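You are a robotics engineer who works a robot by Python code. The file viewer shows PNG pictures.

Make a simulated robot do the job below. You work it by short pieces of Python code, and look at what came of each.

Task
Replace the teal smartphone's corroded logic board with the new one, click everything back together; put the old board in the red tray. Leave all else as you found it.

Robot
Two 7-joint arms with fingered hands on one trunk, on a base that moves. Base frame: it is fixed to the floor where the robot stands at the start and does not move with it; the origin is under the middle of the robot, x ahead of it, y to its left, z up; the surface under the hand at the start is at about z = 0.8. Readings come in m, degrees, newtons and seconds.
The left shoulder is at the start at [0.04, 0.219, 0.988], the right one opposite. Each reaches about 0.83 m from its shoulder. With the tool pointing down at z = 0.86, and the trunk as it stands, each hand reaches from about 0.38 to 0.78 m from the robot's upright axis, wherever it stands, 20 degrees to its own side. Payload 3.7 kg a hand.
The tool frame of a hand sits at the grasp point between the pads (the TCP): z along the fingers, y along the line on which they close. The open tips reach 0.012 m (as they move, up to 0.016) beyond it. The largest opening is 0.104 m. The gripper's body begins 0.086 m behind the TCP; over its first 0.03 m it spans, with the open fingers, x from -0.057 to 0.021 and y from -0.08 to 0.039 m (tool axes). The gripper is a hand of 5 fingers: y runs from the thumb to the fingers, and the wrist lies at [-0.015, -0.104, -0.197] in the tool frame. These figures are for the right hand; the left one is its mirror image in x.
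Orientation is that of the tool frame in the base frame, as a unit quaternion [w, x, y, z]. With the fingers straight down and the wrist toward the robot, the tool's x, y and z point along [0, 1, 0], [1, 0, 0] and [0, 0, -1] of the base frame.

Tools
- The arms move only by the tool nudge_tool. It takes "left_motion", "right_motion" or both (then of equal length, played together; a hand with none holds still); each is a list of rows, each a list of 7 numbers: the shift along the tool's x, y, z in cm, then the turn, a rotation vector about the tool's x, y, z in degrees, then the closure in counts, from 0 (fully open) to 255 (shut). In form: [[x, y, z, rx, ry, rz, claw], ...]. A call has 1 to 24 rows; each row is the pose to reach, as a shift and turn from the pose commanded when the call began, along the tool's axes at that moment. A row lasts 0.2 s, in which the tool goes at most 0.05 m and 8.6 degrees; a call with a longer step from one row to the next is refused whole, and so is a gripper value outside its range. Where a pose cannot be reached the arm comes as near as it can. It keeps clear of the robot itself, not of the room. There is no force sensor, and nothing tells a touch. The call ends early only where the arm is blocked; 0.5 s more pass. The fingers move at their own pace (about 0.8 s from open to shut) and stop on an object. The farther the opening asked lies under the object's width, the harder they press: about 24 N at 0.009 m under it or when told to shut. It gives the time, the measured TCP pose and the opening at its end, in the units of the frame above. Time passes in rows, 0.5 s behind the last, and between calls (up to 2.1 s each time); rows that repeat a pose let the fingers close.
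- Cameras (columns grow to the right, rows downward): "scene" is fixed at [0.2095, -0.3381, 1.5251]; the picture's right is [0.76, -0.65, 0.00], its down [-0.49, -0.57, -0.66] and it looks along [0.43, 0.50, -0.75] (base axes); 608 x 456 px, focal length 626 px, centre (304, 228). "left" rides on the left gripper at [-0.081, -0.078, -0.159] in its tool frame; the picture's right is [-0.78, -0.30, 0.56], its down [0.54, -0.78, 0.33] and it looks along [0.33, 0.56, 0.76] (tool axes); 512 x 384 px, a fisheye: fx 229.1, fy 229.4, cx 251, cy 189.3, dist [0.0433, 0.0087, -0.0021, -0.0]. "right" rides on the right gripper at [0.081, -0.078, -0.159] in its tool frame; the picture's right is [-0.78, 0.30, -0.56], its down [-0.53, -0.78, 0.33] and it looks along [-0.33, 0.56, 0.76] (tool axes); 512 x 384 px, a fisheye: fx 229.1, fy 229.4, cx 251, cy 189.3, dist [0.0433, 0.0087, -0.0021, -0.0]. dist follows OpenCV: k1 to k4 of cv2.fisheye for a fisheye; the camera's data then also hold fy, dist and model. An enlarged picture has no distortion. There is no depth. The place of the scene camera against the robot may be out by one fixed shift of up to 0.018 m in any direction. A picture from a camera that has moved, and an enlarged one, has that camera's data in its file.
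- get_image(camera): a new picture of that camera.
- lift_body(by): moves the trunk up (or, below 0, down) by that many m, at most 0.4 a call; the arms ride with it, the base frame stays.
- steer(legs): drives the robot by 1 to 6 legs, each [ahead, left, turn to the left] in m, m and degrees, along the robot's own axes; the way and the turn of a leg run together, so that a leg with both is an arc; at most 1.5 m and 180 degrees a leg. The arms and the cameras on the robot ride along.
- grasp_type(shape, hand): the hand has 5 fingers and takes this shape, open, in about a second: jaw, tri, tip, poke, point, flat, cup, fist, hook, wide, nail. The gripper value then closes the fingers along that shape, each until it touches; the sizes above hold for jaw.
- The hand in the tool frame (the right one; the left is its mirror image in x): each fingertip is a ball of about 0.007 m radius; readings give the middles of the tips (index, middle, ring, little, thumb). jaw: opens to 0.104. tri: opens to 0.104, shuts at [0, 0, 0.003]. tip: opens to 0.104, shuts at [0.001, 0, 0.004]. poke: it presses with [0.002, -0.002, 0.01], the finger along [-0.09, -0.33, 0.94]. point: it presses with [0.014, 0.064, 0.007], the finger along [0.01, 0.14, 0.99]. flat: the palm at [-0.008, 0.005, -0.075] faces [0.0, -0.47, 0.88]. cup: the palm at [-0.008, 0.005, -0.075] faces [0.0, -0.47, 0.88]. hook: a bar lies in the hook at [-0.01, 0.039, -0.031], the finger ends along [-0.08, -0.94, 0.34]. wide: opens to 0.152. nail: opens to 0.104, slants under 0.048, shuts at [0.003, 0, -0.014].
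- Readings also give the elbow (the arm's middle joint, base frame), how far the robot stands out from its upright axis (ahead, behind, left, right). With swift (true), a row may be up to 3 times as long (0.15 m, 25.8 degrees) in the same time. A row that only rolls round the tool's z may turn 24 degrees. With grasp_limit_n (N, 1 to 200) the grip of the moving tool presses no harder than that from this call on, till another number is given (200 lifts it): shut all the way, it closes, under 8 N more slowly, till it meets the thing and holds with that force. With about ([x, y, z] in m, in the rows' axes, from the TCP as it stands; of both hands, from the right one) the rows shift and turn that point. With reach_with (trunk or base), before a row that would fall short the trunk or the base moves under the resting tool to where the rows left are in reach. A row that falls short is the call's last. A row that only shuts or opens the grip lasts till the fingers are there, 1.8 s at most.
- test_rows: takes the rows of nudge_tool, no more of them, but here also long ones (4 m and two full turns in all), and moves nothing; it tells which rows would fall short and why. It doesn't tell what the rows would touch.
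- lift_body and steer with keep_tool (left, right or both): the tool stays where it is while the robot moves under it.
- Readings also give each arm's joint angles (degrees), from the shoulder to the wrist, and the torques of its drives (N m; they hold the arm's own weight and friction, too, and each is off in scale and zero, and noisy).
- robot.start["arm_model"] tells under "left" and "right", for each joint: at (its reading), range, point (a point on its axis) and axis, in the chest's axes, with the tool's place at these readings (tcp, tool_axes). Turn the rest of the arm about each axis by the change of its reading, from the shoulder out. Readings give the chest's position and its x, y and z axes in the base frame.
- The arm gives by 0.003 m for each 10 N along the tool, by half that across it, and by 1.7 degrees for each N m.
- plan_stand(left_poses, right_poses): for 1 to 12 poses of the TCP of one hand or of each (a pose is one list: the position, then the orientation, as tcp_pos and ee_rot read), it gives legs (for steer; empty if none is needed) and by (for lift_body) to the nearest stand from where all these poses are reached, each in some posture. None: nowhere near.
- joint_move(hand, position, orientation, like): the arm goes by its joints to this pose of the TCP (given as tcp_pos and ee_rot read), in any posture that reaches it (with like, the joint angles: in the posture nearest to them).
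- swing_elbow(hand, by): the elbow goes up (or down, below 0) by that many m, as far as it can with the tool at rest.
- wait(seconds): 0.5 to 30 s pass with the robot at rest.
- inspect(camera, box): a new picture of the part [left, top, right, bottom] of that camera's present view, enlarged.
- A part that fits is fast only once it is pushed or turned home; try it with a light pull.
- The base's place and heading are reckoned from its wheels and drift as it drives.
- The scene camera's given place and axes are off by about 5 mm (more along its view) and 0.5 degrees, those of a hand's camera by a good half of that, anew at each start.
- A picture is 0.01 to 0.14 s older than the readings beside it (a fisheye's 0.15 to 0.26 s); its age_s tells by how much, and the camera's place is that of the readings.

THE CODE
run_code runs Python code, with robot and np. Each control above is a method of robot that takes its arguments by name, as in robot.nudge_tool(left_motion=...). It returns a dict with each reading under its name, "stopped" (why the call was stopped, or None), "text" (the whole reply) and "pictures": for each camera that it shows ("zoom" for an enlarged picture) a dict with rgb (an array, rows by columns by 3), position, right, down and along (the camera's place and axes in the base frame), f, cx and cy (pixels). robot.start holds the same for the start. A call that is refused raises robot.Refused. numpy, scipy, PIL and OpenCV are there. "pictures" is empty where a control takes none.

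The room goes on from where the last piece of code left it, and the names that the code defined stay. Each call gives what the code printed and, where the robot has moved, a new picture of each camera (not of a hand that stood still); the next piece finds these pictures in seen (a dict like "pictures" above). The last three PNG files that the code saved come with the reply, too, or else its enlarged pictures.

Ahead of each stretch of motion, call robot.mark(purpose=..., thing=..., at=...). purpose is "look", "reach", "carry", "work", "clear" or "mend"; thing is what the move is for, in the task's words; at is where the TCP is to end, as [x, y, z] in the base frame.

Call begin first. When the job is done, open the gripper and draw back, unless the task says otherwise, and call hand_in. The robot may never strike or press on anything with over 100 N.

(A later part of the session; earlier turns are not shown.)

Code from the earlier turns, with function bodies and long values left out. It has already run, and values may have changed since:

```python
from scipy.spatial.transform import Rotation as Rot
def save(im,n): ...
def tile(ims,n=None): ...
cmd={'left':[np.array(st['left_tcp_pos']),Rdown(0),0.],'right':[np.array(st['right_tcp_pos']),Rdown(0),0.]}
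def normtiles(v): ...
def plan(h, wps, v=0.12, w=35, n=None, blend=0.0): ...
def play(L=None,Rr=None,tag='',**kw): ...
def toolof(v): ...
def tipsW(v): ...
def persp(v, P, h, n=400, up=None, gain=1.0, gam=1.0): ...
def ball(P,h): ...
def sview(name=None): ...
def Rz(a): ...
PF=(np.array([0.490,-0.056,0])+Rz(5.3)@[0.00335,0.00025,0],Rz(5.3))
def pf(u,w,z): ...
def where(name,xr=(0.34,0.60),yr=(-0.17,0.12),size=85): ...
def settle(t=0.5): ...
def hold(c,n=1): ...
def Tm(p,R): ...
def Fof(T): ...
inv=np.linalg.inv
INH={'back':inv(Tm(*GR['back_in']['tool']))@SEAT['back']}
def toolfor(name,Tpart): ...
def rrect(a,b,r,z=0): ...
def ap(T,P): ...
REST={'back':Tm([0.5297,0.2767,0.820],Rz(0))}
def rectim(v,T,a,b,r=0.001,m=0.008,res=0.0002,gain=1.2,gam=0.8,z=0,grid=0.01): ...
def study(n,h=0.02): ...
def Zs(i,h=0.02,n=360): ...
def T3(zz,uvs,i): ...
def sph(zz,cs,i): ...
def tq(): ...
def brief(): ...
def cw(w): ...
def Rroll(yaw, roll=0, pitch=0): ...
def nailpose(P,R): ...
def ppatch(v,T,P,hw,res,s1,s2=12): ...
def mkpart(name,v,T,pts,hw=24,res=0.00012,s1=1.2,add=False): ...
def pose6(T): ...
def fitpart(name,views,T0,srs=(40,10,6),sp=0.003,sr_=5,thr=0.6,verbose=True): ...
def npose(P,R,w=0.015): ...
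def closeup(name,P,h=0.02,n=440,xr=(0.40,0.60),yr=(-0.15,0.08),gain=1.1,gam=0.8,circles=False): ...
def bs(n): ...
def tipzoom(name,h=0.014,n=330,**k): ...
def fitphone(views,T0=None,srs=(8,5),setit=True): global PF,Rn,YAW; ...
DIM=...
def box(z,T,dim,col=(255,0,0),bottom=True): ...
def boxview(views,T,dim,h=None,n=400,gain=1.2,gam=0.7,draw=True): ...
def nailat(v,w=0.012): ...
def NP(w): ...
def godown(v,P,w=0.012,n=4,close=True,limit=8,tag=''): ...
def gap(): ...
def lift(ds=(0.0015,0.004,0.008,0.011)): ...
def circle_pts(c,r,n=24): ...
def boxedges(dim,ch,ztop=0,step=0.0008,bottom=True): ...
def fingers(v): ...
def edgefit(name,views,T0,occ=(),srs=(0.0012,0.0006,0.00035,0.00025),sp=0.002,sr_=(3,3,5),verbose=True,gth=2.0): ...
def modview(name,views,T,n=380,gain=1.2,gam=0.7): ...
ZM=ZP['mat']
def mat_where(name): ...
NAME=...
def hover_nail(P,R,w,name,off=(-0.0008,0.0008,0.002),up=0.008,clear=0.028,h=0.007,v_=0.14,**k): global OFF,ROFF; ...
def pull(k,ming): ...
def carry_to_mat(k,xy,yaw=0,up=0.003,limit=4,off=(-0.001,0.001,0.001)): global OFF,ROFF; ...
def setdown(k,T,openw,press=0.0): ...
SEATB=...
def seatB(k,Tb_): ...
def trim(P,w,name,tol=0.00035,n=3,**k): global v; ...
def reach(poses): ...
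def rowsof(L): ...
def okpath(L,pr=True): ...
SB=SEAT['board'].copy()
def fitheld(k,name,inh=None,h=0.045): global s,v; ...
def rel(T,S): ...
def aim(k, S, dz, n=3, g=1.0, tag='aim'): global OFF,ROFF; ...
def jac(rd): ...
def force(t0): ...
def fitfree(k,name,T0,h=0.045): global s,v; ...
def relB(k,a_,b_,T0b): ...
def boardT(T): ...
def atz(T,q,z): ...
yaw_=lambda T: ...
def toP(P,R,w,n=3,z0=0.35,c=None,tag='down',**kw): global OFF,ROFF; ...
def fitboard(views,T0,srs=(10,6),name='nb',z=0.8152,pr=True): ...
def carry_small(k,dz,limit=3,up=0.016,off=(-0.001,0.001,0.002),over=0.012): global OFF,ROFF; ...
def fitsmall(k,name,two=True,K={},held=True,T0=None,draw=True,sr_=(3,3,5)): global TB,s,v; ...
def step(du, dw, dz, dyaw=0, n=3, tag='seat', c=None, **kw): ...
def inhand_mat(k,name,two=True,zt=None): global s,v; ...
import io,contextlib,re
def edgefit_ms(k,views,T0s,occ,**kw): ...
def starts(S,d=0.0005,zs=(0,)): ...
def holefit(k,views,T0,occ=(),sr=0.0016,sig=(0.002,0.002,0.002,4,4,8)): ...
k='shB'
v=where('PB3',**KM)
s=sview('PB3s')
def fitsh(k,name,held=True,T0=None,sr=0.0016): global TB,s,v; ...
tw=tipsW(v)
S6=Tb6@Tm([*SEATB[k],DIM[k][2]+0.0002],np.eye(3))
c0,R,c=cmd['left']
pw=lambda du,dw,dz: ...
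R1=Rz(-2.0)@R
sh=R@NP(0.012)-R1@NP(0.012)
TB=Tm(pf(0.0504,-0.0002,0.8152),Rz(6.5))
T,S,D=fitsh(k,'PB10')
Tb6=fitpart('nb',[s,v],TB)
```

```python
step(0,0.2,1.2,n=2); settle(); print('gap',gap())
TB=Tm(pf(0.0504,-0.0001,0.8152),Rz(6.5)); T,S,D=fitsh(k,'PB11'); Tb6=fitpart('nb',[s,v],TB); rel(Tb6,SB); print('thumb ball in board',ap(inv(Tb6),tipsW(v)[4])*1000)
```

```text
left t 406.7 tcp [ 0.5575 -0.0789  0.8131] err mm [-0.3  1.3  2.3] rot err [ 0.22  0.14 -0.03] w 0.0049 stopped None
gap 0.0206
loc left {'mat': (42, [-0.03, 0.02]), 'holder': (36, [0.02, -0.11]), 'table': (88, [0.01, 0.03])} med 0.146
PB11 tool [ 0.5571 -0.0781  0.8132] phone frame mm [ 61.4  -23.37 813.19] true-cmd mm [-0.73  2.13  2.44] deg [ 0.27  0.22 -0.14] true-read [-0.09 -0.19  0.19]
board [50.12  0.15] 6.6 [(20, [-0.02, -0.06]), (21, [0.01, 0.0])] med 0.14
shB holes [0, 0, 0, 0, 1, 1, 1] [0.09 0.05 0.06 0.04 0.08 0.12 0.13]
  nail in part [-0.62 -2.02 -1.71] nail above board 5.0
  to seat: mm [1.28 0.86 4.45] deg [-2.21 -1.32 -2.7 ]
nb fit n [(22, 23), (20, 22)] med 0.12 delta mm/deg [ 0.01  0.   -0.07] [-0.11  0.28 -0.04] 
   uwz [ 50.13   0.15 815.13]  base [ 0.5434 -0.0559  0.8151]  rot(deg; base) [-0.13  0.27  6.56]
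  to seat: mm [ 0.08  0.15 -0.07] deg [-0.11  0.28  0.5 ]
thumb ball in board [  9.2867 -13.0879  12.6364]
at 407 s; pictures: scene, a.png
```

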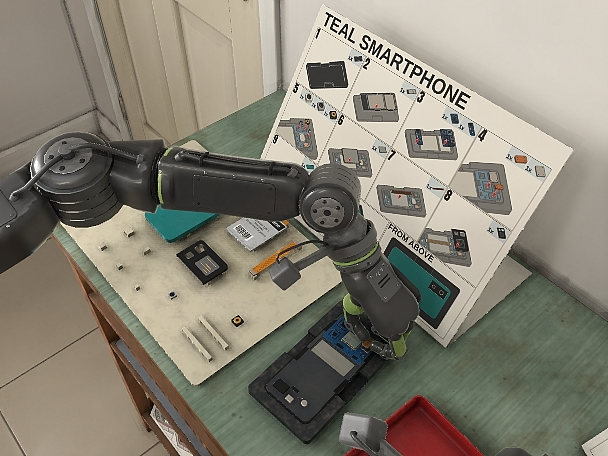

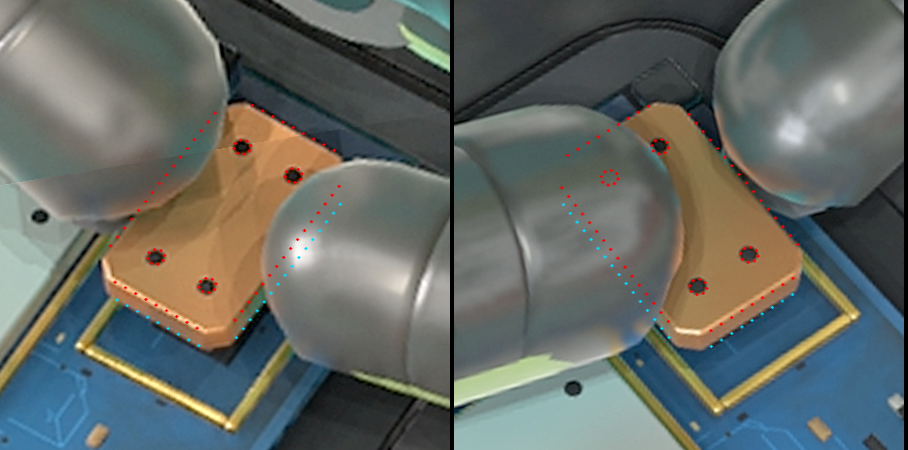

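```python
aim(k,S,0.0034,n=4); settle(); print('gap',gap())
T,S,D=fitsh(k,'PB12')
```

```text
left t 408.2 tcp [ 0.5559 -0.0805  0.8119] err mm [-0.6  0.3  2.3] rot err [-0.06 -0.14 -0.15] w 0.0049 stopped None
gap 0.0208
loc left {'mat': (42, [-0.03, 0.01]), 'holder': (35, [0.04, -0.07]), 'table': (80, [0.02, 0.02])} med 0.128
PB12 tool [ 0.5558 -0.0799  0.8122] phone frame mm [ 59.89 -24.98 812.21] true-cmd mm [-0.67  0.9   2.62] deg [-0.02 -0.13 -0.17] true-read [-0.02  0.75  0.31]
board [50.12  0.13] 6.59 [(19, [-0.01, -0.01]), (21, [0.02, -0.0])] med 0.1
shB holes [0, 0, 1] [0.04 0.04 0.  ]
  nail in part [-0.14 -1.08 -2.31] nail above board 4.05
  to seat: mm [-0.6  -2.25  4.23] deg [3.59 0.68 1.22]
at 409 s; pictures: scene, a.png
```

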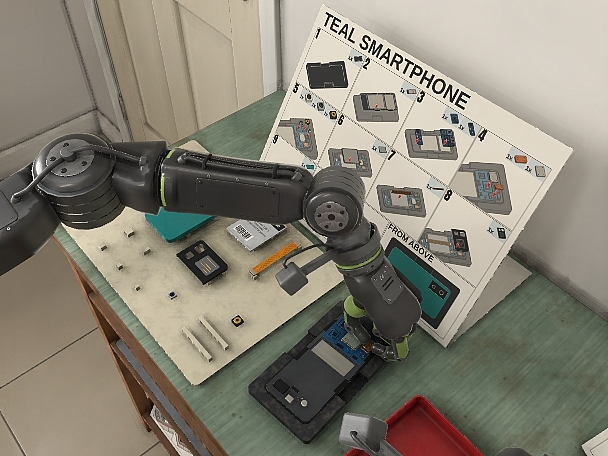

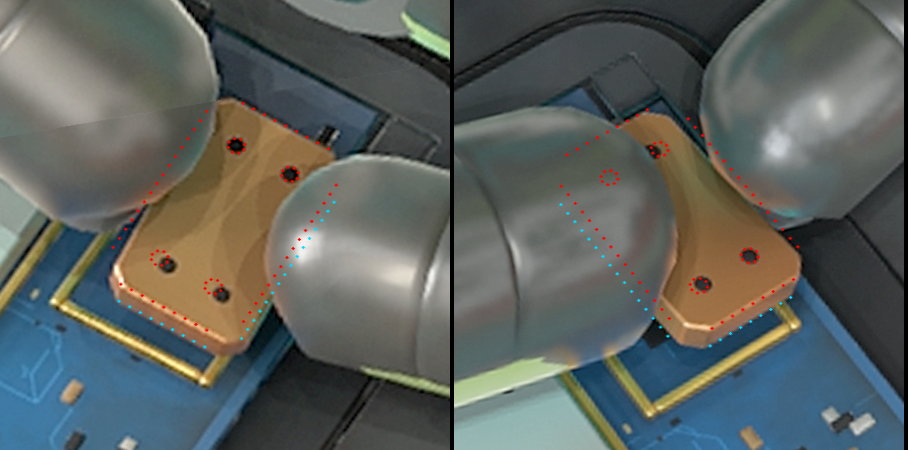

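```python
_hf=holefit
def holefit(k,views,T0,occ=(),sr=0.0016,sig=(0.002,0.002,0.002,4,4,8)):
    T=T0
    with contextlib.redirect_stdout(io.StringIO()):
        for i in range(2): T=_hf(k,views,T,occ,sr,sig)
    return _hf(k,views,T,occ,sr,sig)
T=holefit(k,[s,v],T,fingers(v)); INH[k]=inv(Tm(*toolof(v)))@T; D=rel(T,S); print('nail in part',ap(inv(T),nailat(v,0.01))*1000); save(modview(k,[s,v],T,450,gain=1.5),'a.png')
```

```text
shB holes [0, 0, 0, 0, 1, 1, 1] [0.06 0.03 0.04 0.02 0.08 0.07 0.04]
  to seat: mm [-0.29 -2.41  3.52] deg [11.07 -1.51  4.96]
nail in part [-0.5725 -1.0366 -1.4781]
at 409 s; pictures: a.png
```

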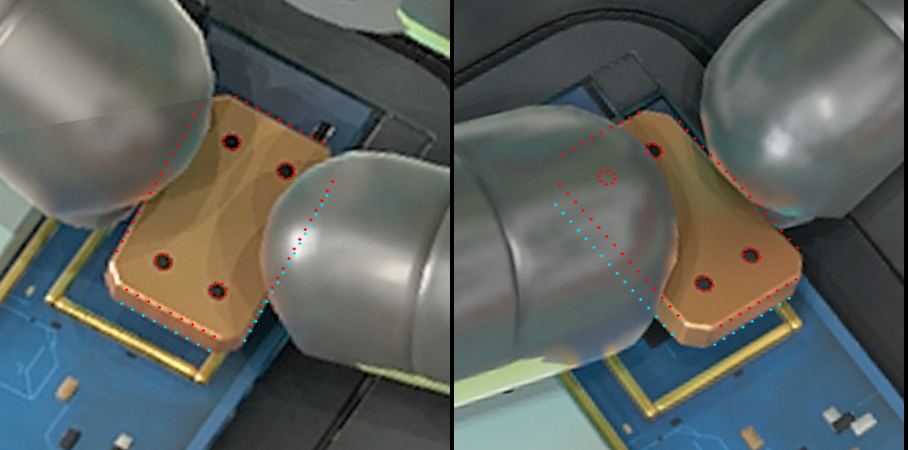

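```python
c0,R,c=cmd['left']; pw=lambda du,dw,dz:c0+PF[1]@np.array([du,dw,dz])/1000; R1=Rz(-4.5)@R; sh=R@NP(0.012)-R1@NP(0.012)
play(plan('left',[(pw(0.2,2.0,-0.9)+sh,R1,255)],n=5),None,'seat'); settle(); print('gap',gap())
T,S,D=fitsh(k,'PB13'); print('bottom centre',ap(D,np.array([0,0,-0.0022]))*1000)
```

```text
left t 410.1 tcp [ 0.5561 -0.0783  0.8101] err mm [-0.5  0.7  1.4] rot err [ 0.08  0.02 -0.03] w 0.005 stopped None
gap 0.0218
loc left {'mat': (47, [-0.02, 0.01]), 'holder': (35, [0.05, -0.07]), 'table': (88, [0.0, 0.01])} med 0.128
PB13 tool [ 0.5555 -0.0777  0.811 ] phone frame mm [ 59.84 -22.77 811.01] true-cmd mm [-1.06  1.35  2.31] deg [ 0.18  0.05 -0.16] true-read [-0.51  0.54  1.01]
board [50.13  0.16] 6.6 [(20, [-0.02, -0.07]), (22, [0.03, 0.02])] med 0.12
shB holes [0, 0, 0, 0, 1, 1, 1] [0.08 0.05 0.06 0.08 0.02 0.14 0.2 ]
  nail in part [-0.46 -1.8  -2.24] nail above board 2.85
  to seat: mm [-0.29  0.6   3.17] deg [ 9.91 -0.22 -3.97]
bottom centre [-0.2666  0.9782  1.0027]
at 411 s; pictures: scene, left, a.png
```

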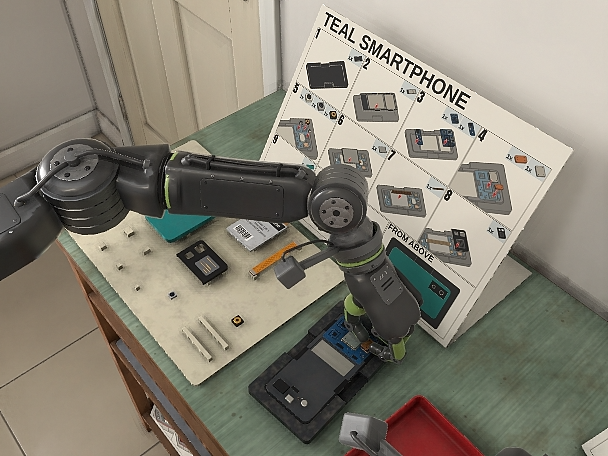

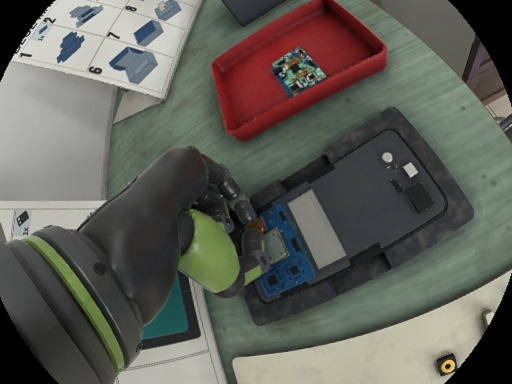

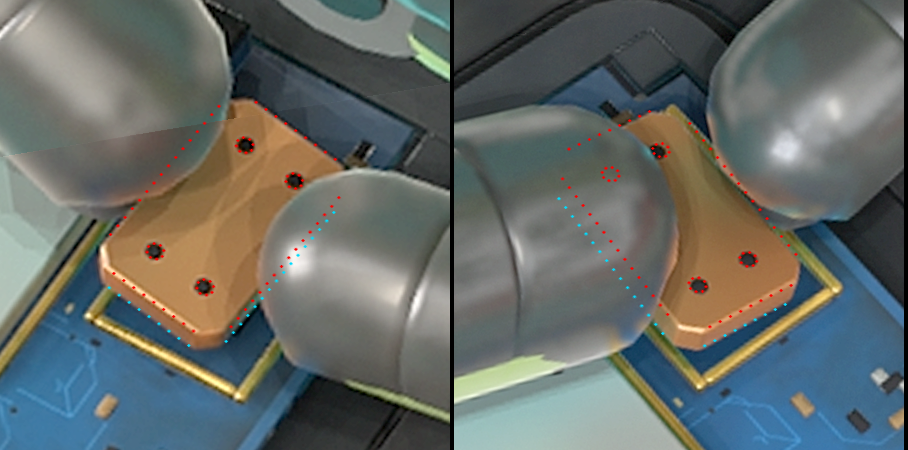

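```python
c0,R,c=cmd['left']; pw=lambda du,dw,dz:c0+PF[1]@np.array([du,dw,dz])/1000; R1=Rz(3.0)@R; sh=R@NP(0.012)-R1@NP(0.012)
play(plan('left',[(pw(0.15,-1.1,0)+sh,R1,255)],n=4),None,'seat'); settle(); print('gap',gap())
T,S,D=fitsh(k,'PB14'); print('bottom centre',ap(D,np.array([0,0,-0.0022]))*1000)
```

```text
left t 411.6 tcp [ 0.5562 -0.0785  0.8096] err mm [-0.5  1.4  0.9] rot err [-0.1   0.05  0.09] w 0.0048 stopped None
gap 0.0218
loc left {'mat': (46, [-0.03, 0.02]), 'holder': (35, [0.04, -0.1]), 'table': (86, [0.01, 0.01])} med 0.136
PB14 tool [ 0.5557 -0.0777  0.8107] phone frame mm [ 60.06 -22.86 810.73] true-cmd mm [-1.02  2.19  2.04] deg [ 0.07 -0.03 -0.03] true-read [-0.58  0.58  0.93]
board [50.06  0.3 ] 6.59 [(20, [-0.02, -0.02]), (22, [0.02, 0.0])] med 0.12
shB holes [0, 0, 0, 0, 1, 1] [0.03 0.03 0.   0.01 0.03 0.03]
  nail in part [-0.96 -2.03 -1.44] nail above board 2.58
  to seat: mm [0.5  0.63 2.08] deg [ 7.6  -0.58 -2.04]
bottom centre [ 0.5312  0.9199 -0.0988]
at 412 s; pictures: scene, left, a.png
```

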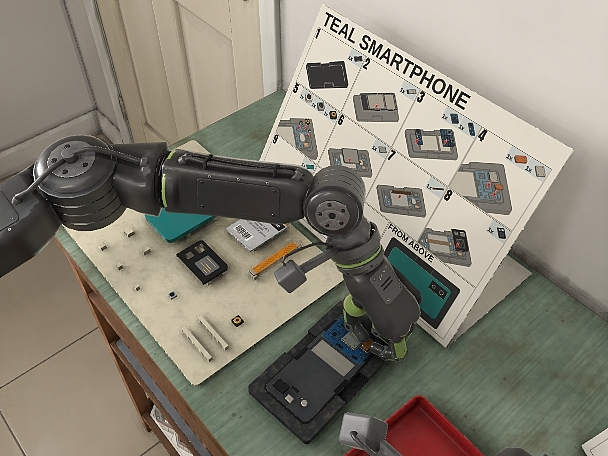

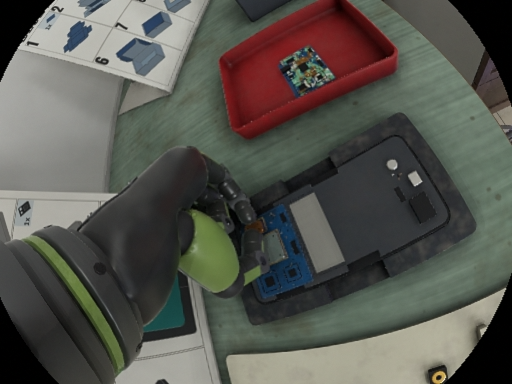

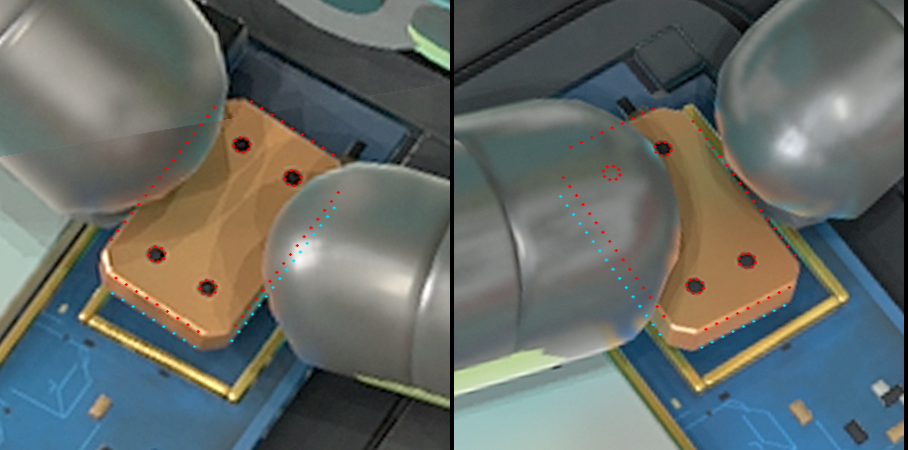

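```python
step(-0.35,-0.85,0.0,dyaw=1.0,n=2); settle(); print('gap',gap())
T,S,D=fitsh(k,'PB15'); print('bottom centre',ap(D,np.array([0,0,-0.0022]))*1000)
```

```text
left t 412.6 tcp [ 0.5571 -0.0792  0.8101] err mm [0.6 1.5 1.4] rot err [0.15 0.02 0.01] w 0.0048 stopped None
gap 0.0218
loc left {'mat': (41, [-0.0, -0.01]), 'holder': (35, [0.03, -0.07]), 'table': (86, [-0.01, 0.02])} med 0.122
PB15 tool [ 0.5559 -0.0794  0.8115] phone frame mm [ 60.1  -24.6  811.52] true-cmd mm [-0.52  1.29  2.82] deg [ 0.13  0.05 -0.05] true-read [-1.16 -0.25  1.32]
board [50.06  0.29] 6.58 [(19, [-0.04, -0.0]), (21, [0.01, -0.01])] med 0.11
shB holes [0, 0, 0, 0, 1, 1] [0.02 0.03 0.01 0.01 0.03 0.02]
  nail in part [-0.93 -2.05 -1.49] nail above board 3.36
  to seat: mm [ 0.5  -1.14  2.93] deg [ 7.86 -0.4  -1.1 ]
bottom centre [ 0.5155 -0.8441  0.7463]
at 413 s; pictures: scene, a.png
```

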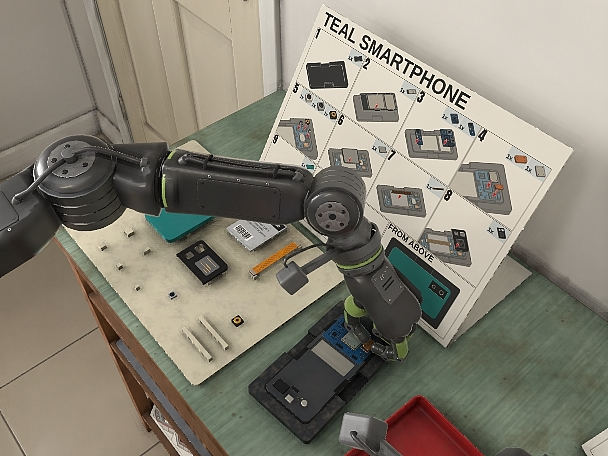

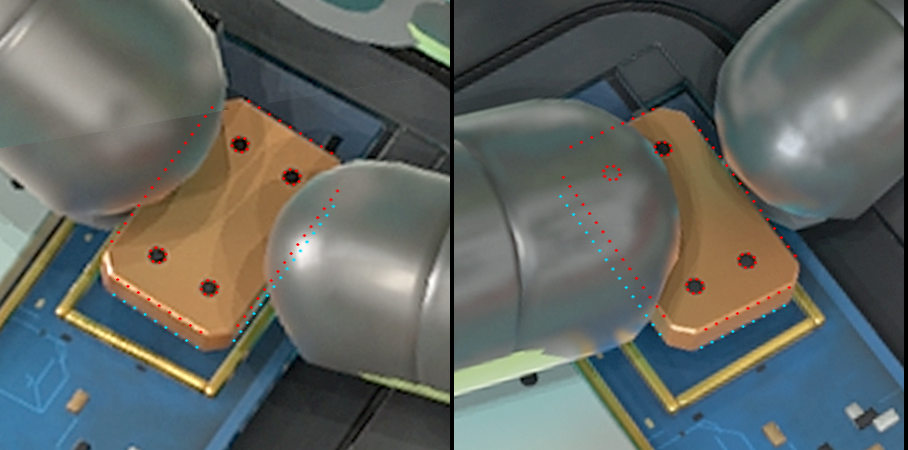

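```python
step(-0.5,0.55,-0.8,n=2); settle(); print('gap',gap())
T,S,D=fitsh(k,'PB16'); print('bottom centre',ap(D,np.array([0,0,-0.0022]))*1000)
```

```text
left t 413.8 tcp [ 0.5567 -0.0792  0.81  ] err mm [0.8 1.  2.1] rot err [0.14 0.13 0.13] w 0.0048 stopped None
gap 0.0218
loc left {'mat': (40, [-0.02, -0.0]), 'holder': (35, [0.01, -0.06]), 'table': (86, [0.0, 0.01])} med 0.117
PB16 tool [ 0.5558 -0.0791  0.8103] phone frame mm [ 60.02 -24.19 810.34] true-cmd mm [-0.09  1.19  2.45] deg [ 0.12  0.03 -0.03] true-read [-0.88  0.35 -0.06]
board [50.03  0.29] 6.56 [(20, [-0.03, -0.04]), (19, [0.04, -0.01])] med 0.11
shB holes [0, 0, 0, 0, 1, 1] [0.02 0.05 0.01 0.01 0.01 0.09]
  nail in part [-1.06 -1.91 -1.17] nail above board 2.19
  to seat: mm [ 0.54 -0.78  1.38] deg [ 6.54 -0.33  0.44]
bottom centre [ 0.5493 -0.5276 -0.8073]
at 414 s; pictures: scene, a.png
```

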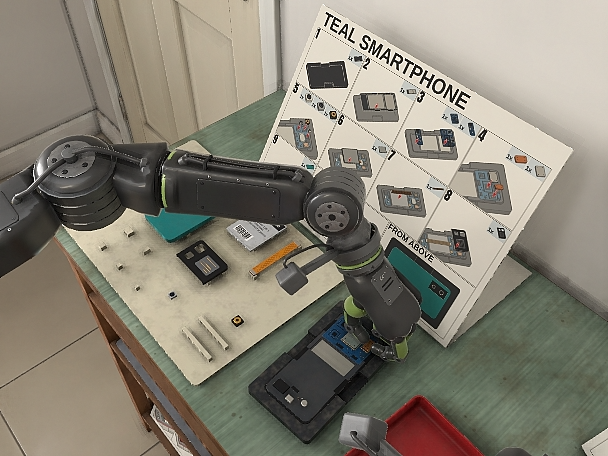

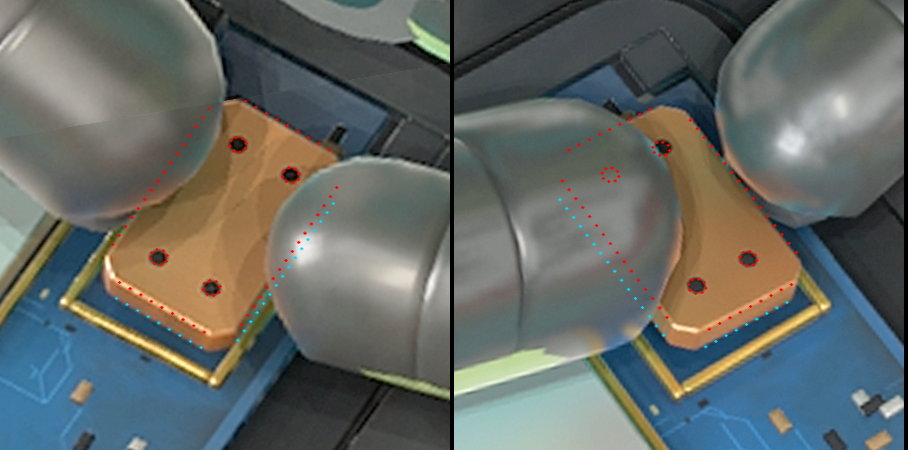

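```python
step(-0.5,0.4,0.0,n=2); settle(); print('gap',gap())
T,S,D=fitsh(k,'PB17'); print('bottom centre',ap(D,np.array([0,0,-0.0022]))*1000)
```

```text
left t 414.8 tcp [ 0.5563 -0.0791  0.8102] err mm [0.9 0.8 2.3] rot err [0.04 0.01 0.01] w 0.0041 stopped None
gap 0.0206
loc left {'mat': (41, [-0.03, 0.01]), 'holder': (35, [0.01, -0.06]), 'table': (85, [0.0, 0.02])} med 0.125
PB17 tool [ 0.5554 -0.0789  0.8104] phone frame mm [ 59.65 -23.95 810.39] true-cmd mm [0.06 1.04 2.49] deg [ 0.14  0.03 -0.04] true-read [-0.87  0.15  0.29]
board [49.97  0.32] 6.56 [(20, [-0.0, -0.05]), (20, [0.02, 0.0])] med 0.12
shB holes [0, 0, 0, 0, 1, 1] [0.04 0.03 0.01 0.01 0.04 0.04]
  nail in part [-0.88 -1.36 -1.32] nail above board 2.23
  to seat: mm [ 0.05 -1.14  1.52] deg [7.6  0.34 1.4 ]
bottom centre [ 0.0287 -0.8503 -0.6623]
at 415 s; pictures: scene, a.png
```

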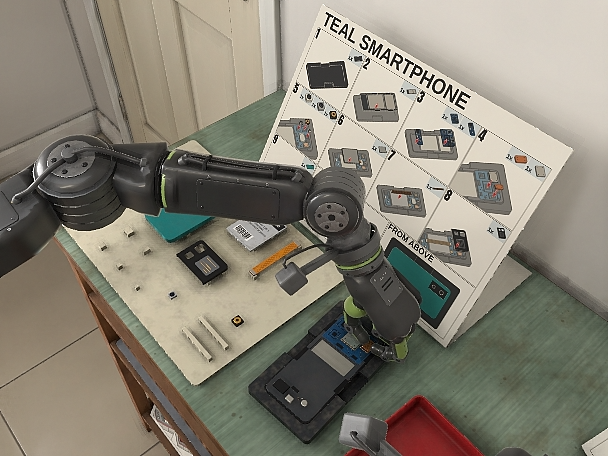

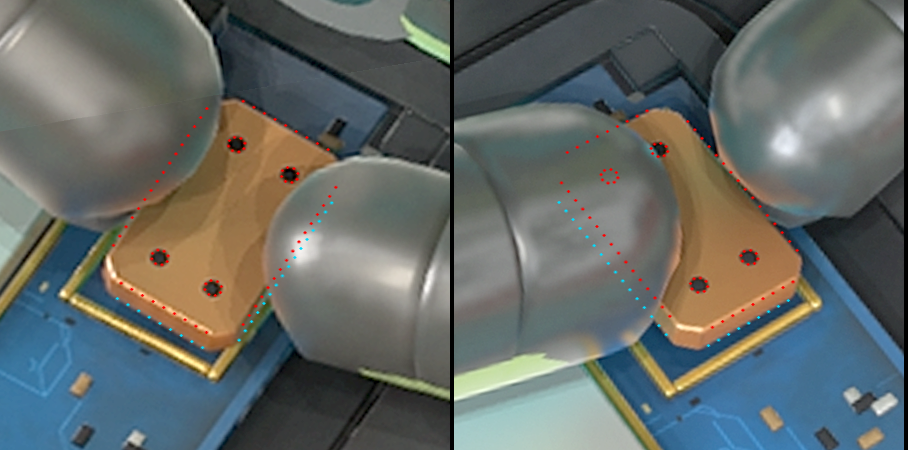

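```python
play(hold(cw(0.009)),None,'set shB'); settle(); print('gap',gap()); brief()
T,S,D=fitsh(k,'PB18',held=False,T0=S@Tm([0,-0.0007,0.0005],Rot.from_euler('x',-5,degrees=True).as_matrix())); print('tips in seat',ap(inv(S),tipsW(v)[[0,4]])*1000)
```

```text
left t 416.4 tcp [ 0.5555 -0.0782  0.8093] err mm [0.1 1.7 1.4] rot err [0.04 0.01 0.01] w 0.0084 stopped None
gap 0.0234
  z 0.8092 cmd 0.8079 idx [-0.0028  0.0112 -0.0127] th [-0.0017 -0.0122 -0.0153] tq [17.09  1.13  6.9   0.28  0.43  0.67 -0.06]
loc left {'mat': (41, [-0.01, 0.0]), 'holder': (35, [0.03, -0.11]), 'table': (86, [0.0, 0.02])} med 0.129
PB18 tool [ 0.5546 -0.0783  0.8097] phone frame mm [ 58.86 -23.27 809.72] true-cmd mm [-0.79  1.64  1.83] deg [ 0.12  0.05 -0.03] true-read [-0.82 -0.16  0.52]
board [50.05  0.3 ] 6.55 [(19, [-0.01, -0.02]), (21, [0.03, -0.01])] med 0.1
shB holes [0, 0, 0, 0, 1, 1, 1] [0.08 0.03 0.16 0.16 0.21 0.22 0.23]
  nail in part [-1.44 -1.05 -1.23] nail above board 1.57
  to seat: mm [-0.22 -0.54  0.57] deg [-2.85 -0.93 -0.99]
tips in seat [[  0.3943 -13.2706   3.4522]
 [ -0.2717   9.6694   8.8227]]
at 417 s; pictures: scene, left, a.png
```

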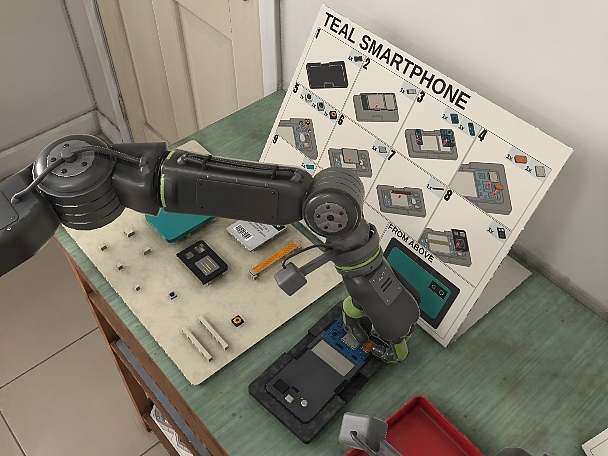

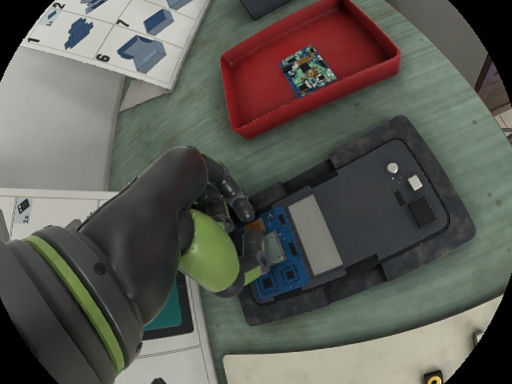

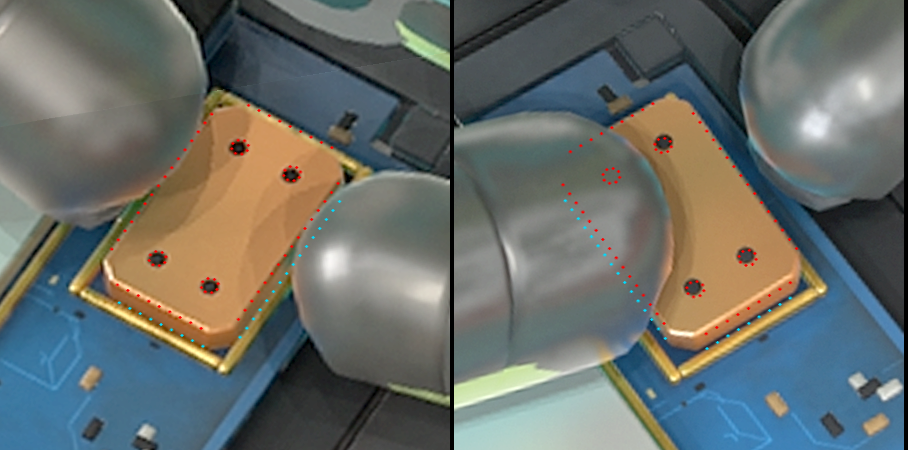

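```python
robot.mark(purpose='work',thing=NAME[k]+': push it into its frame',at=list(cmd['left'][0]+[0,0.003,0.001]))
c0,R,c=cmd['left']; pw=lambda du,dw,dz:c0+PF[1]@np.array([du,dw,dz])/1000
play([(pw(0,0.3,1.3),R,c),(pw(0,1.7,1.3),R,c),(pw(0,3.0,1.3),R,c)],None,'nudge shB'); settle()
T,S,D=fitsh(k,'PB19',held=False,T0=S@Tm([0,0,0.0002],np.eye(3))); print('tips in seat',ap(inv(S),tipsW(v)[[0,4]])*1000)
```

```text
left t 418.2 tcp [ 0.5562 -0.0757  0.8102] err mm [1.1 1.2 1. ] rot err [0.04 0.01 0.01] w 0.0093 stopped None
loc left {'mat': (46, [-0.03, -0.0]), 'holder': (35, [0.05, -0.11]), 'table': (89, [0.0, 0.01])} med 0.128
PB19 tool [ 0.5544 -0.0758  0.8108] phone frame mm [ 58.99 -20.79 810.85] true-cmd mm [-0.62  1.13  1.65] deg [ 0.11  0.07 -0.04] true-read [-1.86 -0.08  0.75]
board [50.24  0.26] 6.65 [(18, [-0.04, -0.0]), (21, [0.04, -0.01])] med 0.12
shB holes [0, 0, 0, 0, 1, 1, 1] [0.07 0.04 0.01 0.02 0.03 0.05 0.05]
  nail in part [-1.61  1.13  0.41] nail above board 2.69
  to seat: mm [-0.14 -0.25  0.09] deg [-0.55 -0.03 -0.25]
tips in seat [[ -0.327  -12.5137   6.1051]
 [ -0.3314  12.178    9.9455]]
at 419 s; pictures: scene, a.png
```

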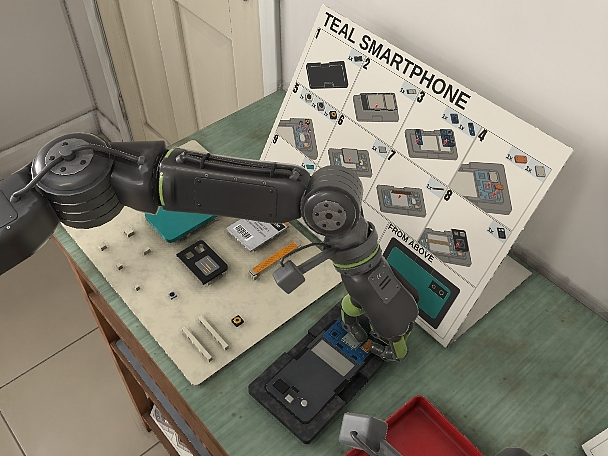

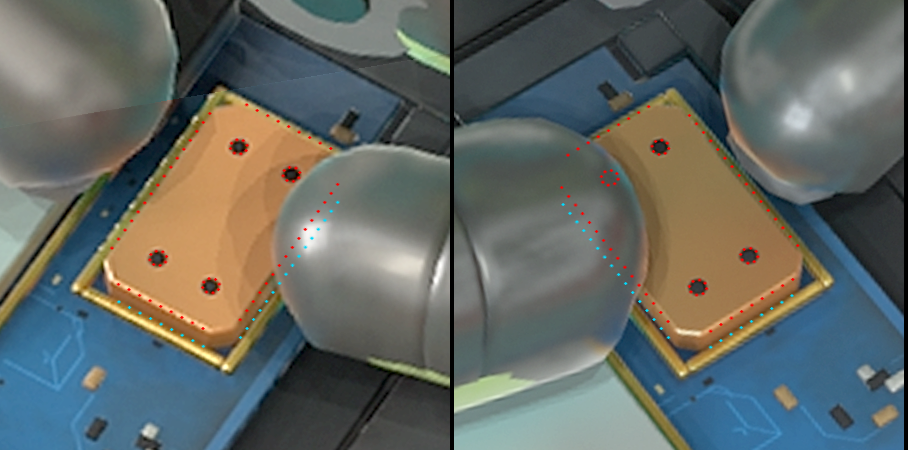

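```python
k='camA'; Rg=Rroll(yaw_(REST[k])-90,-1.0,0); Pg=REST[k][:3,3].copy(); Pg[2]=ZM+0.0022
robot.mark(purpose='reach',thing=NAME[k],at=list(npose(Pg,Rg,0.013)))
KM=dict(xr=(0.36,0.58),yr=(-0.10,0.16))
v=hover_nail(Pg,Rg,0.0135,'PM1',off=(-0.0008,0.0005,0.002),up=0.014,clear=0.02,h=0.006,**KM)
v.cover(ball(Pg,0.02),50); normtiles(v); s=sview('PM1s'); s.cover(ball(Pg,0.02),60); s.cover(ball(TB[:3,3],0.045),60); normtiles(s)
T=atz(edgefit(k,[v],REST[k],fingers(v),sp=0.001,sr_=(0.5,0.5,3)),v,ZM+DIM[k][2]+0.0001); print(pose6(T)); REST[k]=T
Pg=T[:3,3].copy(); Pg[2]=ZM+0.0022
TB=fitboard([s],TB); save(rectim(s,boardT(TB),0.0433,0.0633,res=0.0001,m=0.006,gain=1.3,z=0.001),'b.png')
toP(Pg,Rg,0.013); settle(); brief()
v=where('PM2',**KM); print('nail err',(nailat(v,0.013)-Pg)*1000); v.cover(ball(Pg,0.02),50); normtiles(v); s=sview('PM2s'); s.cover(ball(Pg,0.02),60); normtiles(s)
save(modview(k,[s,v],T,450,gain=1.5),'a.png')
```

```text
left t 421.0 tcp [0.4511 0.0705 0.8084] err mm [-2.9  2.8  3.5] rot err [-0.05  0.05  0.  ] w 0.0136 stopped None
  z 0.8086 cmd 0.8049 idx [-0.0025  0.014  -0.0134] th [-0.0021 -0.0147 -0.0154] tq [14.84 -0.05  8.39  0.59  0.49  0.62  0.05]
loc left {'mat': (21, [0.03, -0.0]), 'holder': (24, [0.13, -0.32]), 'table': (75, [-0.02, 0.03])} med 0.149
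PM1 tool [0.4521 0.0695 0.8084] phone frame mm [-27.4  134.44 808.41] true-cmd mm [-1.82  1.77  3.49] deg [ 0.11  0.05 -0.22] true-read [ 1.14 -0.84 -0.19]
nail err mm [-1.02  1.27  7.49]
camA edges [(70, 86)] delta [ 0.2   0.   -0.49] [ 0.24  0.23 -0.56] 
   uwz [-29.9  133.57 809.93]  base [0.4497 0.0683 0.8099]  rot(deg; base) [ 0.24  0.23 -0.71]
uwz [-30.11 133.86 810.42]  base [0.4495 0.0686 0.8104]  rot(deg; base) [ 0.    0.   -0.71]
board [50.21  0.26] 6.69 [(24, [-0.01, 0.01])] med 0.1
left t 422.4 tcp [0.4543 0.0703 0.7978] err mm [-0.7  3.6  0.4] rot err [ 0.08  0.17 -0.18] w 0.0136 stopped None
  z 0.7981 cmd 0.7974 idx [-0.0025  0.014  -0.0134] th [-0.0021 -0.0147 -0.0154] tq [14.81  0.45  8.97  0.38  0.52  0.65  0.03]
loc left {'mat': (21, [-0.01, 0.02]), 'holder': (22, [0.06, -0.44]), 'table': (77, [0.0, 0.02])} med 0.166
PM2 tool [0.4544 0.0689 0.7992] phone frame mm [-25.23 133.64 799.17] true-cmd mm [-0.58  2.21  1.74] deg [ 0.13  0.05 -0.25] true-read [ 0.19 -1.4   1.07]
nail err [ 1.2468  0.44   -1.7503]
at 423 s; pictures: scene, left, b.png, a.png
```

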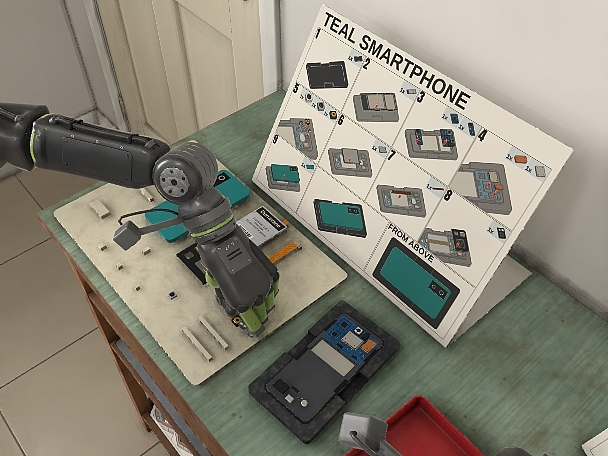

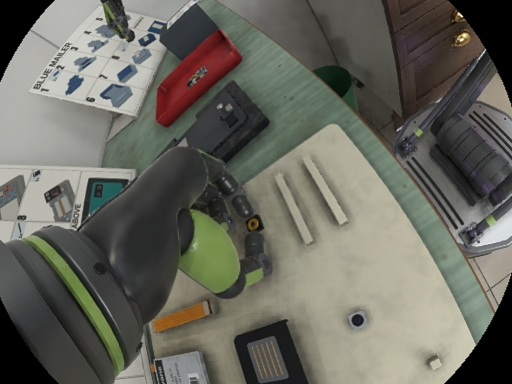

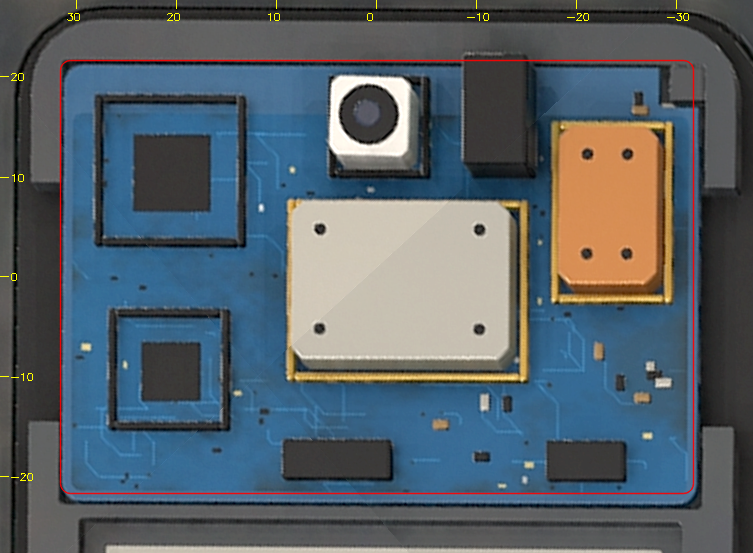

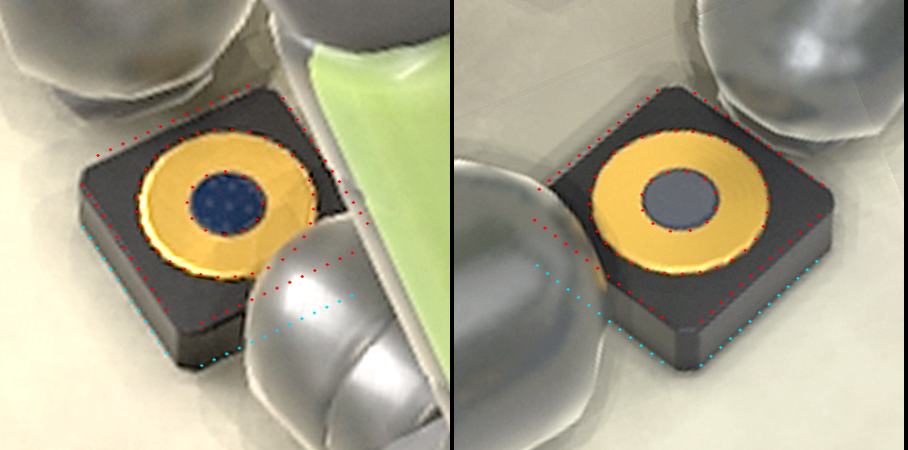

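```python
c0,R,c=cmd['left']; play([(c0+[-0.0006,-0.0002,0.0012],R,c),(c0+[-0.0011,-0.0004,0.0018],R,c)],None,'trim'); settle()
v=where('PM3',**KM); e=nailat(v,0.013)-Pg; print('nail err',e*1000)
if -0.0005<e[2]<0.0003 and abs(e[0])<0.0012:
    play(hold(255),None,'pinch camA',grasp_limit_n=3); settle(); brief(); print('gap',gap())
    REST[k]=REST[k]@Tm([0,0.001,0],np.eye(3)); T,q=inhand_mat(k,'PM4')
else: save(persp(v,Pg,0.016,400,gain=1.4,gam=0.7)['rgb'],'a.png')
```

```text
left t 423.6 tcp [0.4511 0.0692 0.8002] err mm [-2.8  2.9  1. ] rot err [ 0.08  0.05 -0.18] w 0.0136 stopped None
loc left {'mat': (22, [-0.07, 0.01]), 'holder': (22, [0.16, -0.41]), 'table': (76, [-0.0, 0.02])} med 0.144
PM3 tool [0.4517 0.0689 0.8011] phone frame mm [-27.92 133.89 801.07] true-cmd mm [-2.18  2.56  1.84] deg [ 0.16  0.05 -0.25] true-read [ 0.49 -0.45  0.87]
nail err [-1.4537  0.3918  0.15  ]
at 424 s; pictures: scene, a.png
```

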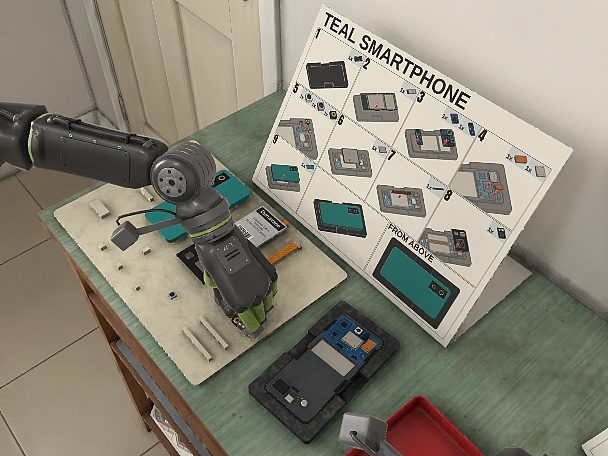

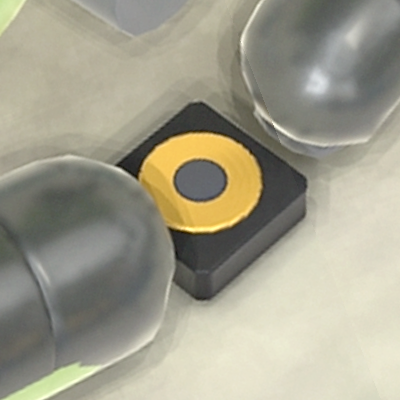

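```python
play(hold(255),None,'pinch camA',grasp_limit_n=3); settle(); brief(); print('gap',gap())
REST[k]=REST[k]@Tm([0,0.0008,0],np.eye(3)); T,q=inhand_mat(k,'PM4'); save(modview(k,[s,v],T,350,gain=1.5),'b.png')
if 0.0215<gap()<0.026 and q[2]<-1.6 and abs(q[0])<2.6:
    carry_small(k,0.003,off=(-0.0012,0.0018,0.002),up=0.014); T,S,D=fitsmall(k,'PM5')
```

```text
left t 425.2 tcp [0.4511 0.0691 0.8001] err mm [-2.8  2.8  0.9] rot err [ 0.08  0.17 -0.18] w 0.0086 stopped None
  z 0.8001 cmd 0.7992 idx [-0.0032  0.0104 -0.0148] th [-0.0015 -0.0133 -0.0144] tq [13.79 -0.11  8.66  0.08  0.52  0.64 -0.02]
gap 0.0237
loc left {'mat': (22, [-0.02, -0.0]), 'holder': (22, [0.15, -0.43]), 'table': (77, [-0.01, 0.02])} med 0.141
PM4 tool [0.4516 0.0687 0.8009] phone frame mm [-28.01 133.76 800.93] true-cmd mm [-2.26  2.43  1.7 ] deg [ 0.16  0.06 -0.27] true-read [ 0.51 -0.38  0.83]
camA edges [(35, 55), (51, 59)] delta [0.22 0.55 0.37] [0.15 0.54 0.47] 
   uwz [-29.74 135.17 810.79]  base [0.4497 0.0699 0.8108]  rot(deg; base) [ 0.15  0.54 -0.23]
nail in part [-1.7563 -1.0998 -2.6782]
11 every row is in reach left fingertips at the last pose, as now bent (base frame): [[0.553, -0.046, 0.826], [0.561, -0.029, 0.865],
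left t 428.4 tcp [ 0.5538 -0.0353  0.8117] err mm [-1.3  1.1  0.7] rot err [ 0.18  0.03 -0.05] w 0.0086 stopped None
gap 0.0237
loc left {'mat': (65, [-0.01, 0.01]), 'holder': (33, [0.03, -0.13]), 'table': (86, [0.01, 0.04])} med 0.135
PM5 tool [ 0.5544 -0.0348  0.8128] phone frame mm [ 63.26  19.95 812.8 ] true-cmd mm [-0.71  1.64  1.84] deg [ 0.33 -0.04 -0.18] true-read [0.49 1.19 1.6 ]
board [50.24  0.27] 6.62 [(18, [-0.03, -0.09]), (22, [0.01, 0.03])] med 0.12
camA edges [(66, 70), (59, 64)] delta [ 0.11  0.01 -0.06] [-0.01 -1.05  0.62] 
   uwz [ 61.39  21.15 822.59]  base [ 0.5524 -0.0338  0.8226]  rot(deg; base) [ 0.23 -1.1   7.23]
  nail in part [-1.92 -1.09 -2.59]
  to seat: mm [ 0.51 -0.23  2.79] deg [ 0.17 -1.11  0.61]
at 429 s; pictures: scene, left, b.png, a.png
```

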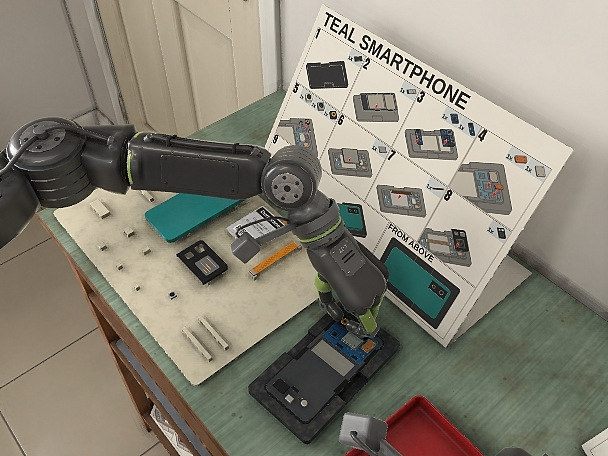

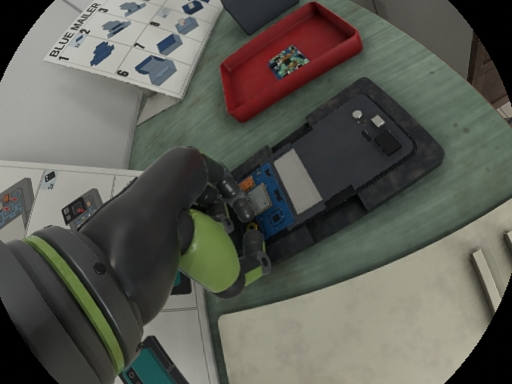

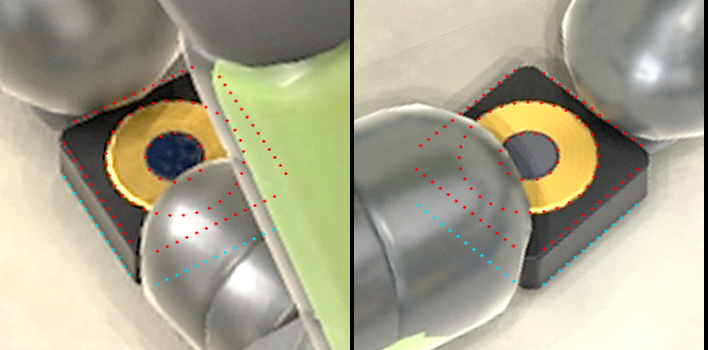

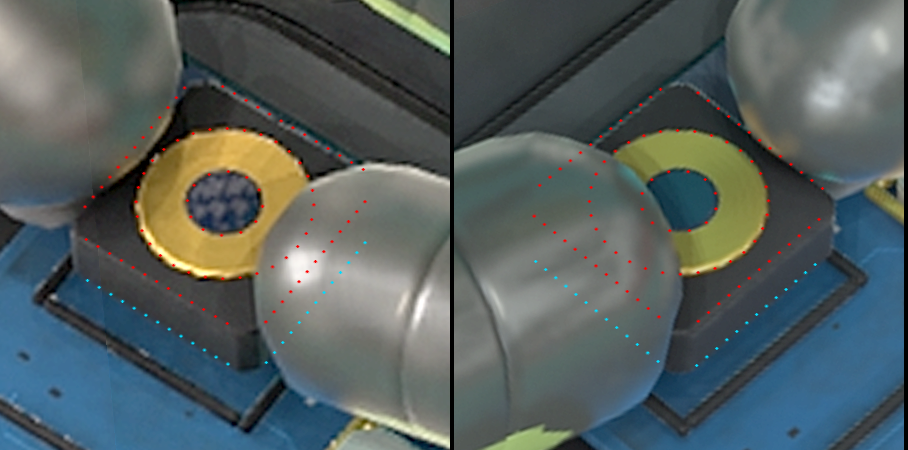

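```python
step(-0.35,0.2,-1.8,dyaw=-0.4,n=3); settle(); print('gap',gap())
T,S,D=fitsmall(k,'PM6'); print('nail level',(nailat(v,0.013)[2]-0.8154)*1000)
```

```text
left t 429.7 tcp [ 0.5548 -0.0344  0.8105] err mm [0.1 1.9 1.3] rot err [ 0.19 -0.08  0.46] w 0.0086 stopped None
gap 0.0237
loc left {'mat': (65, [-0.01, 0.03]), 'holder': (33, [-0.01, -0.14]), 'table': (87, [0.01, 0.01])} med 0.137
PM6 tool [ 0.5541 -0.0345  0.8109] phone frame mm [ 63.02  20.28 810.93] true-cmd mm [-0.62  1.8   1.77] deg [ 0.34 -0.03  0.23] true-read [-0.69 -0.01  0.43]
board [50.25  0.27] 6.6 [(16, [-0.01, -0.08]), (21, [0.0, 0.04])] med 0.13
camA edges [(55, 68), (53, 63)] delta [-0.08 -0.03 -0.01] [-0.27  1.69 -0.24] 
   uwz [ 61.06  21.44 820.71]  base [ 0.552  -0.0336  0.8207]  rot(deg; base) [-0.13  0.58  7.  ]
  nail in part [-1.76 -1.05 -2.64]
  to seat: mm [0.17 0.07 0.91] deg [-0.1   0.59  0.39]
nail level 2.688506894745979
at 430 s; pictures: scene, a.png
```

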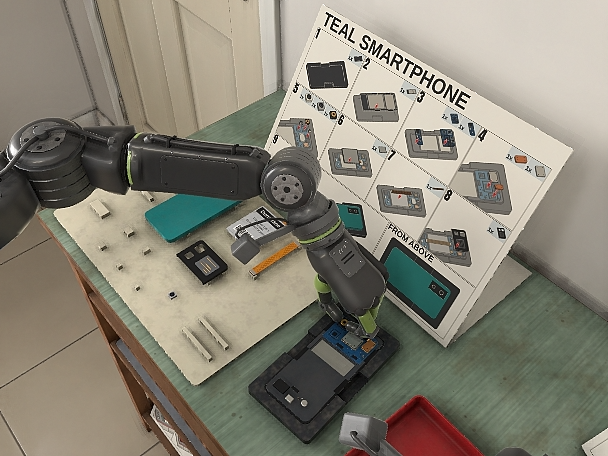

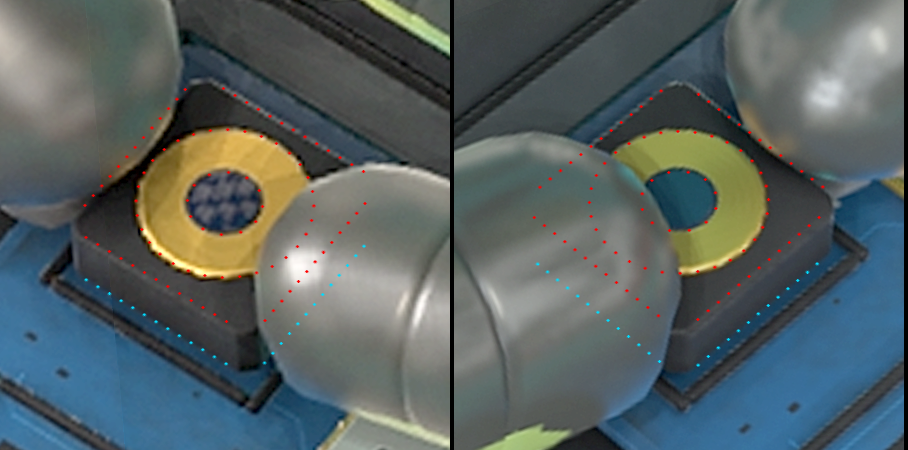

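```python
c0,R,_=cmd['left']; c=cw(0.012)
play(hold(c),None,'set camA')
robot.mark(purpose='clear',thing=NAME[k],at=list(c0+[0,0,0.008]))
play([(c0+[0,0,z],R,c) for z in(0.003,0.008)],None,'up'); settle()
T,S,D=fitsmall(k,'PM7',held=False,T0=S@Tm([0,0,0.0003],np.eye(3)))
```

```text
left t 431.1 tcp [ 0.5548 -0.0345  0.8106] err mm [0.1 1.8 1.4] rot err [ 0.19 -0.08  0.35] w 0.0117 stopped None
left t 431.9 tcp [ 0.5547 -0.0344  0.8188] err mm [-0.   1.9  1.6] rot err [ 0.19 -0.08  0.46] w 0.0117 stopped None
loc left {'mat': (66, [0.0, 0.02]), 'holder': (34, [0.01, -0.14]), 'table': (89, [0.0, 0.04])} med 0.14
PM7 tool [ 0.5548 -0.0348  0.8187] phone frame mm [ 63.65  19.92 818.72] true-cmd mm [0.05 1.51 1.56] deg [ 0.3  -0.05  0.22] true-read [ 0.08 -0.4   0.22]
board [50.24  0.25] 6.63 [(16, [-0.02, -0.01]), (21, [-0.01, 0.03])] med 0.12
camA edges [(65, 90), (38, 53)] delta [ 0.06 -0.06 -0.5 ] [-1.24  1.8   2.5 ] 
   uwz [ 60.95  21.32 819.6 ]  base [ 0.5519 -0.0337  0.8196]  rot(deg; base) [-1.34  1.72  9.1 ]
  to seat: mm [ 0.08 -0.04 -0.2 ] deg [-1.24  1.8   2.48]
at 432 s; pictures: scene, left, a.png
```

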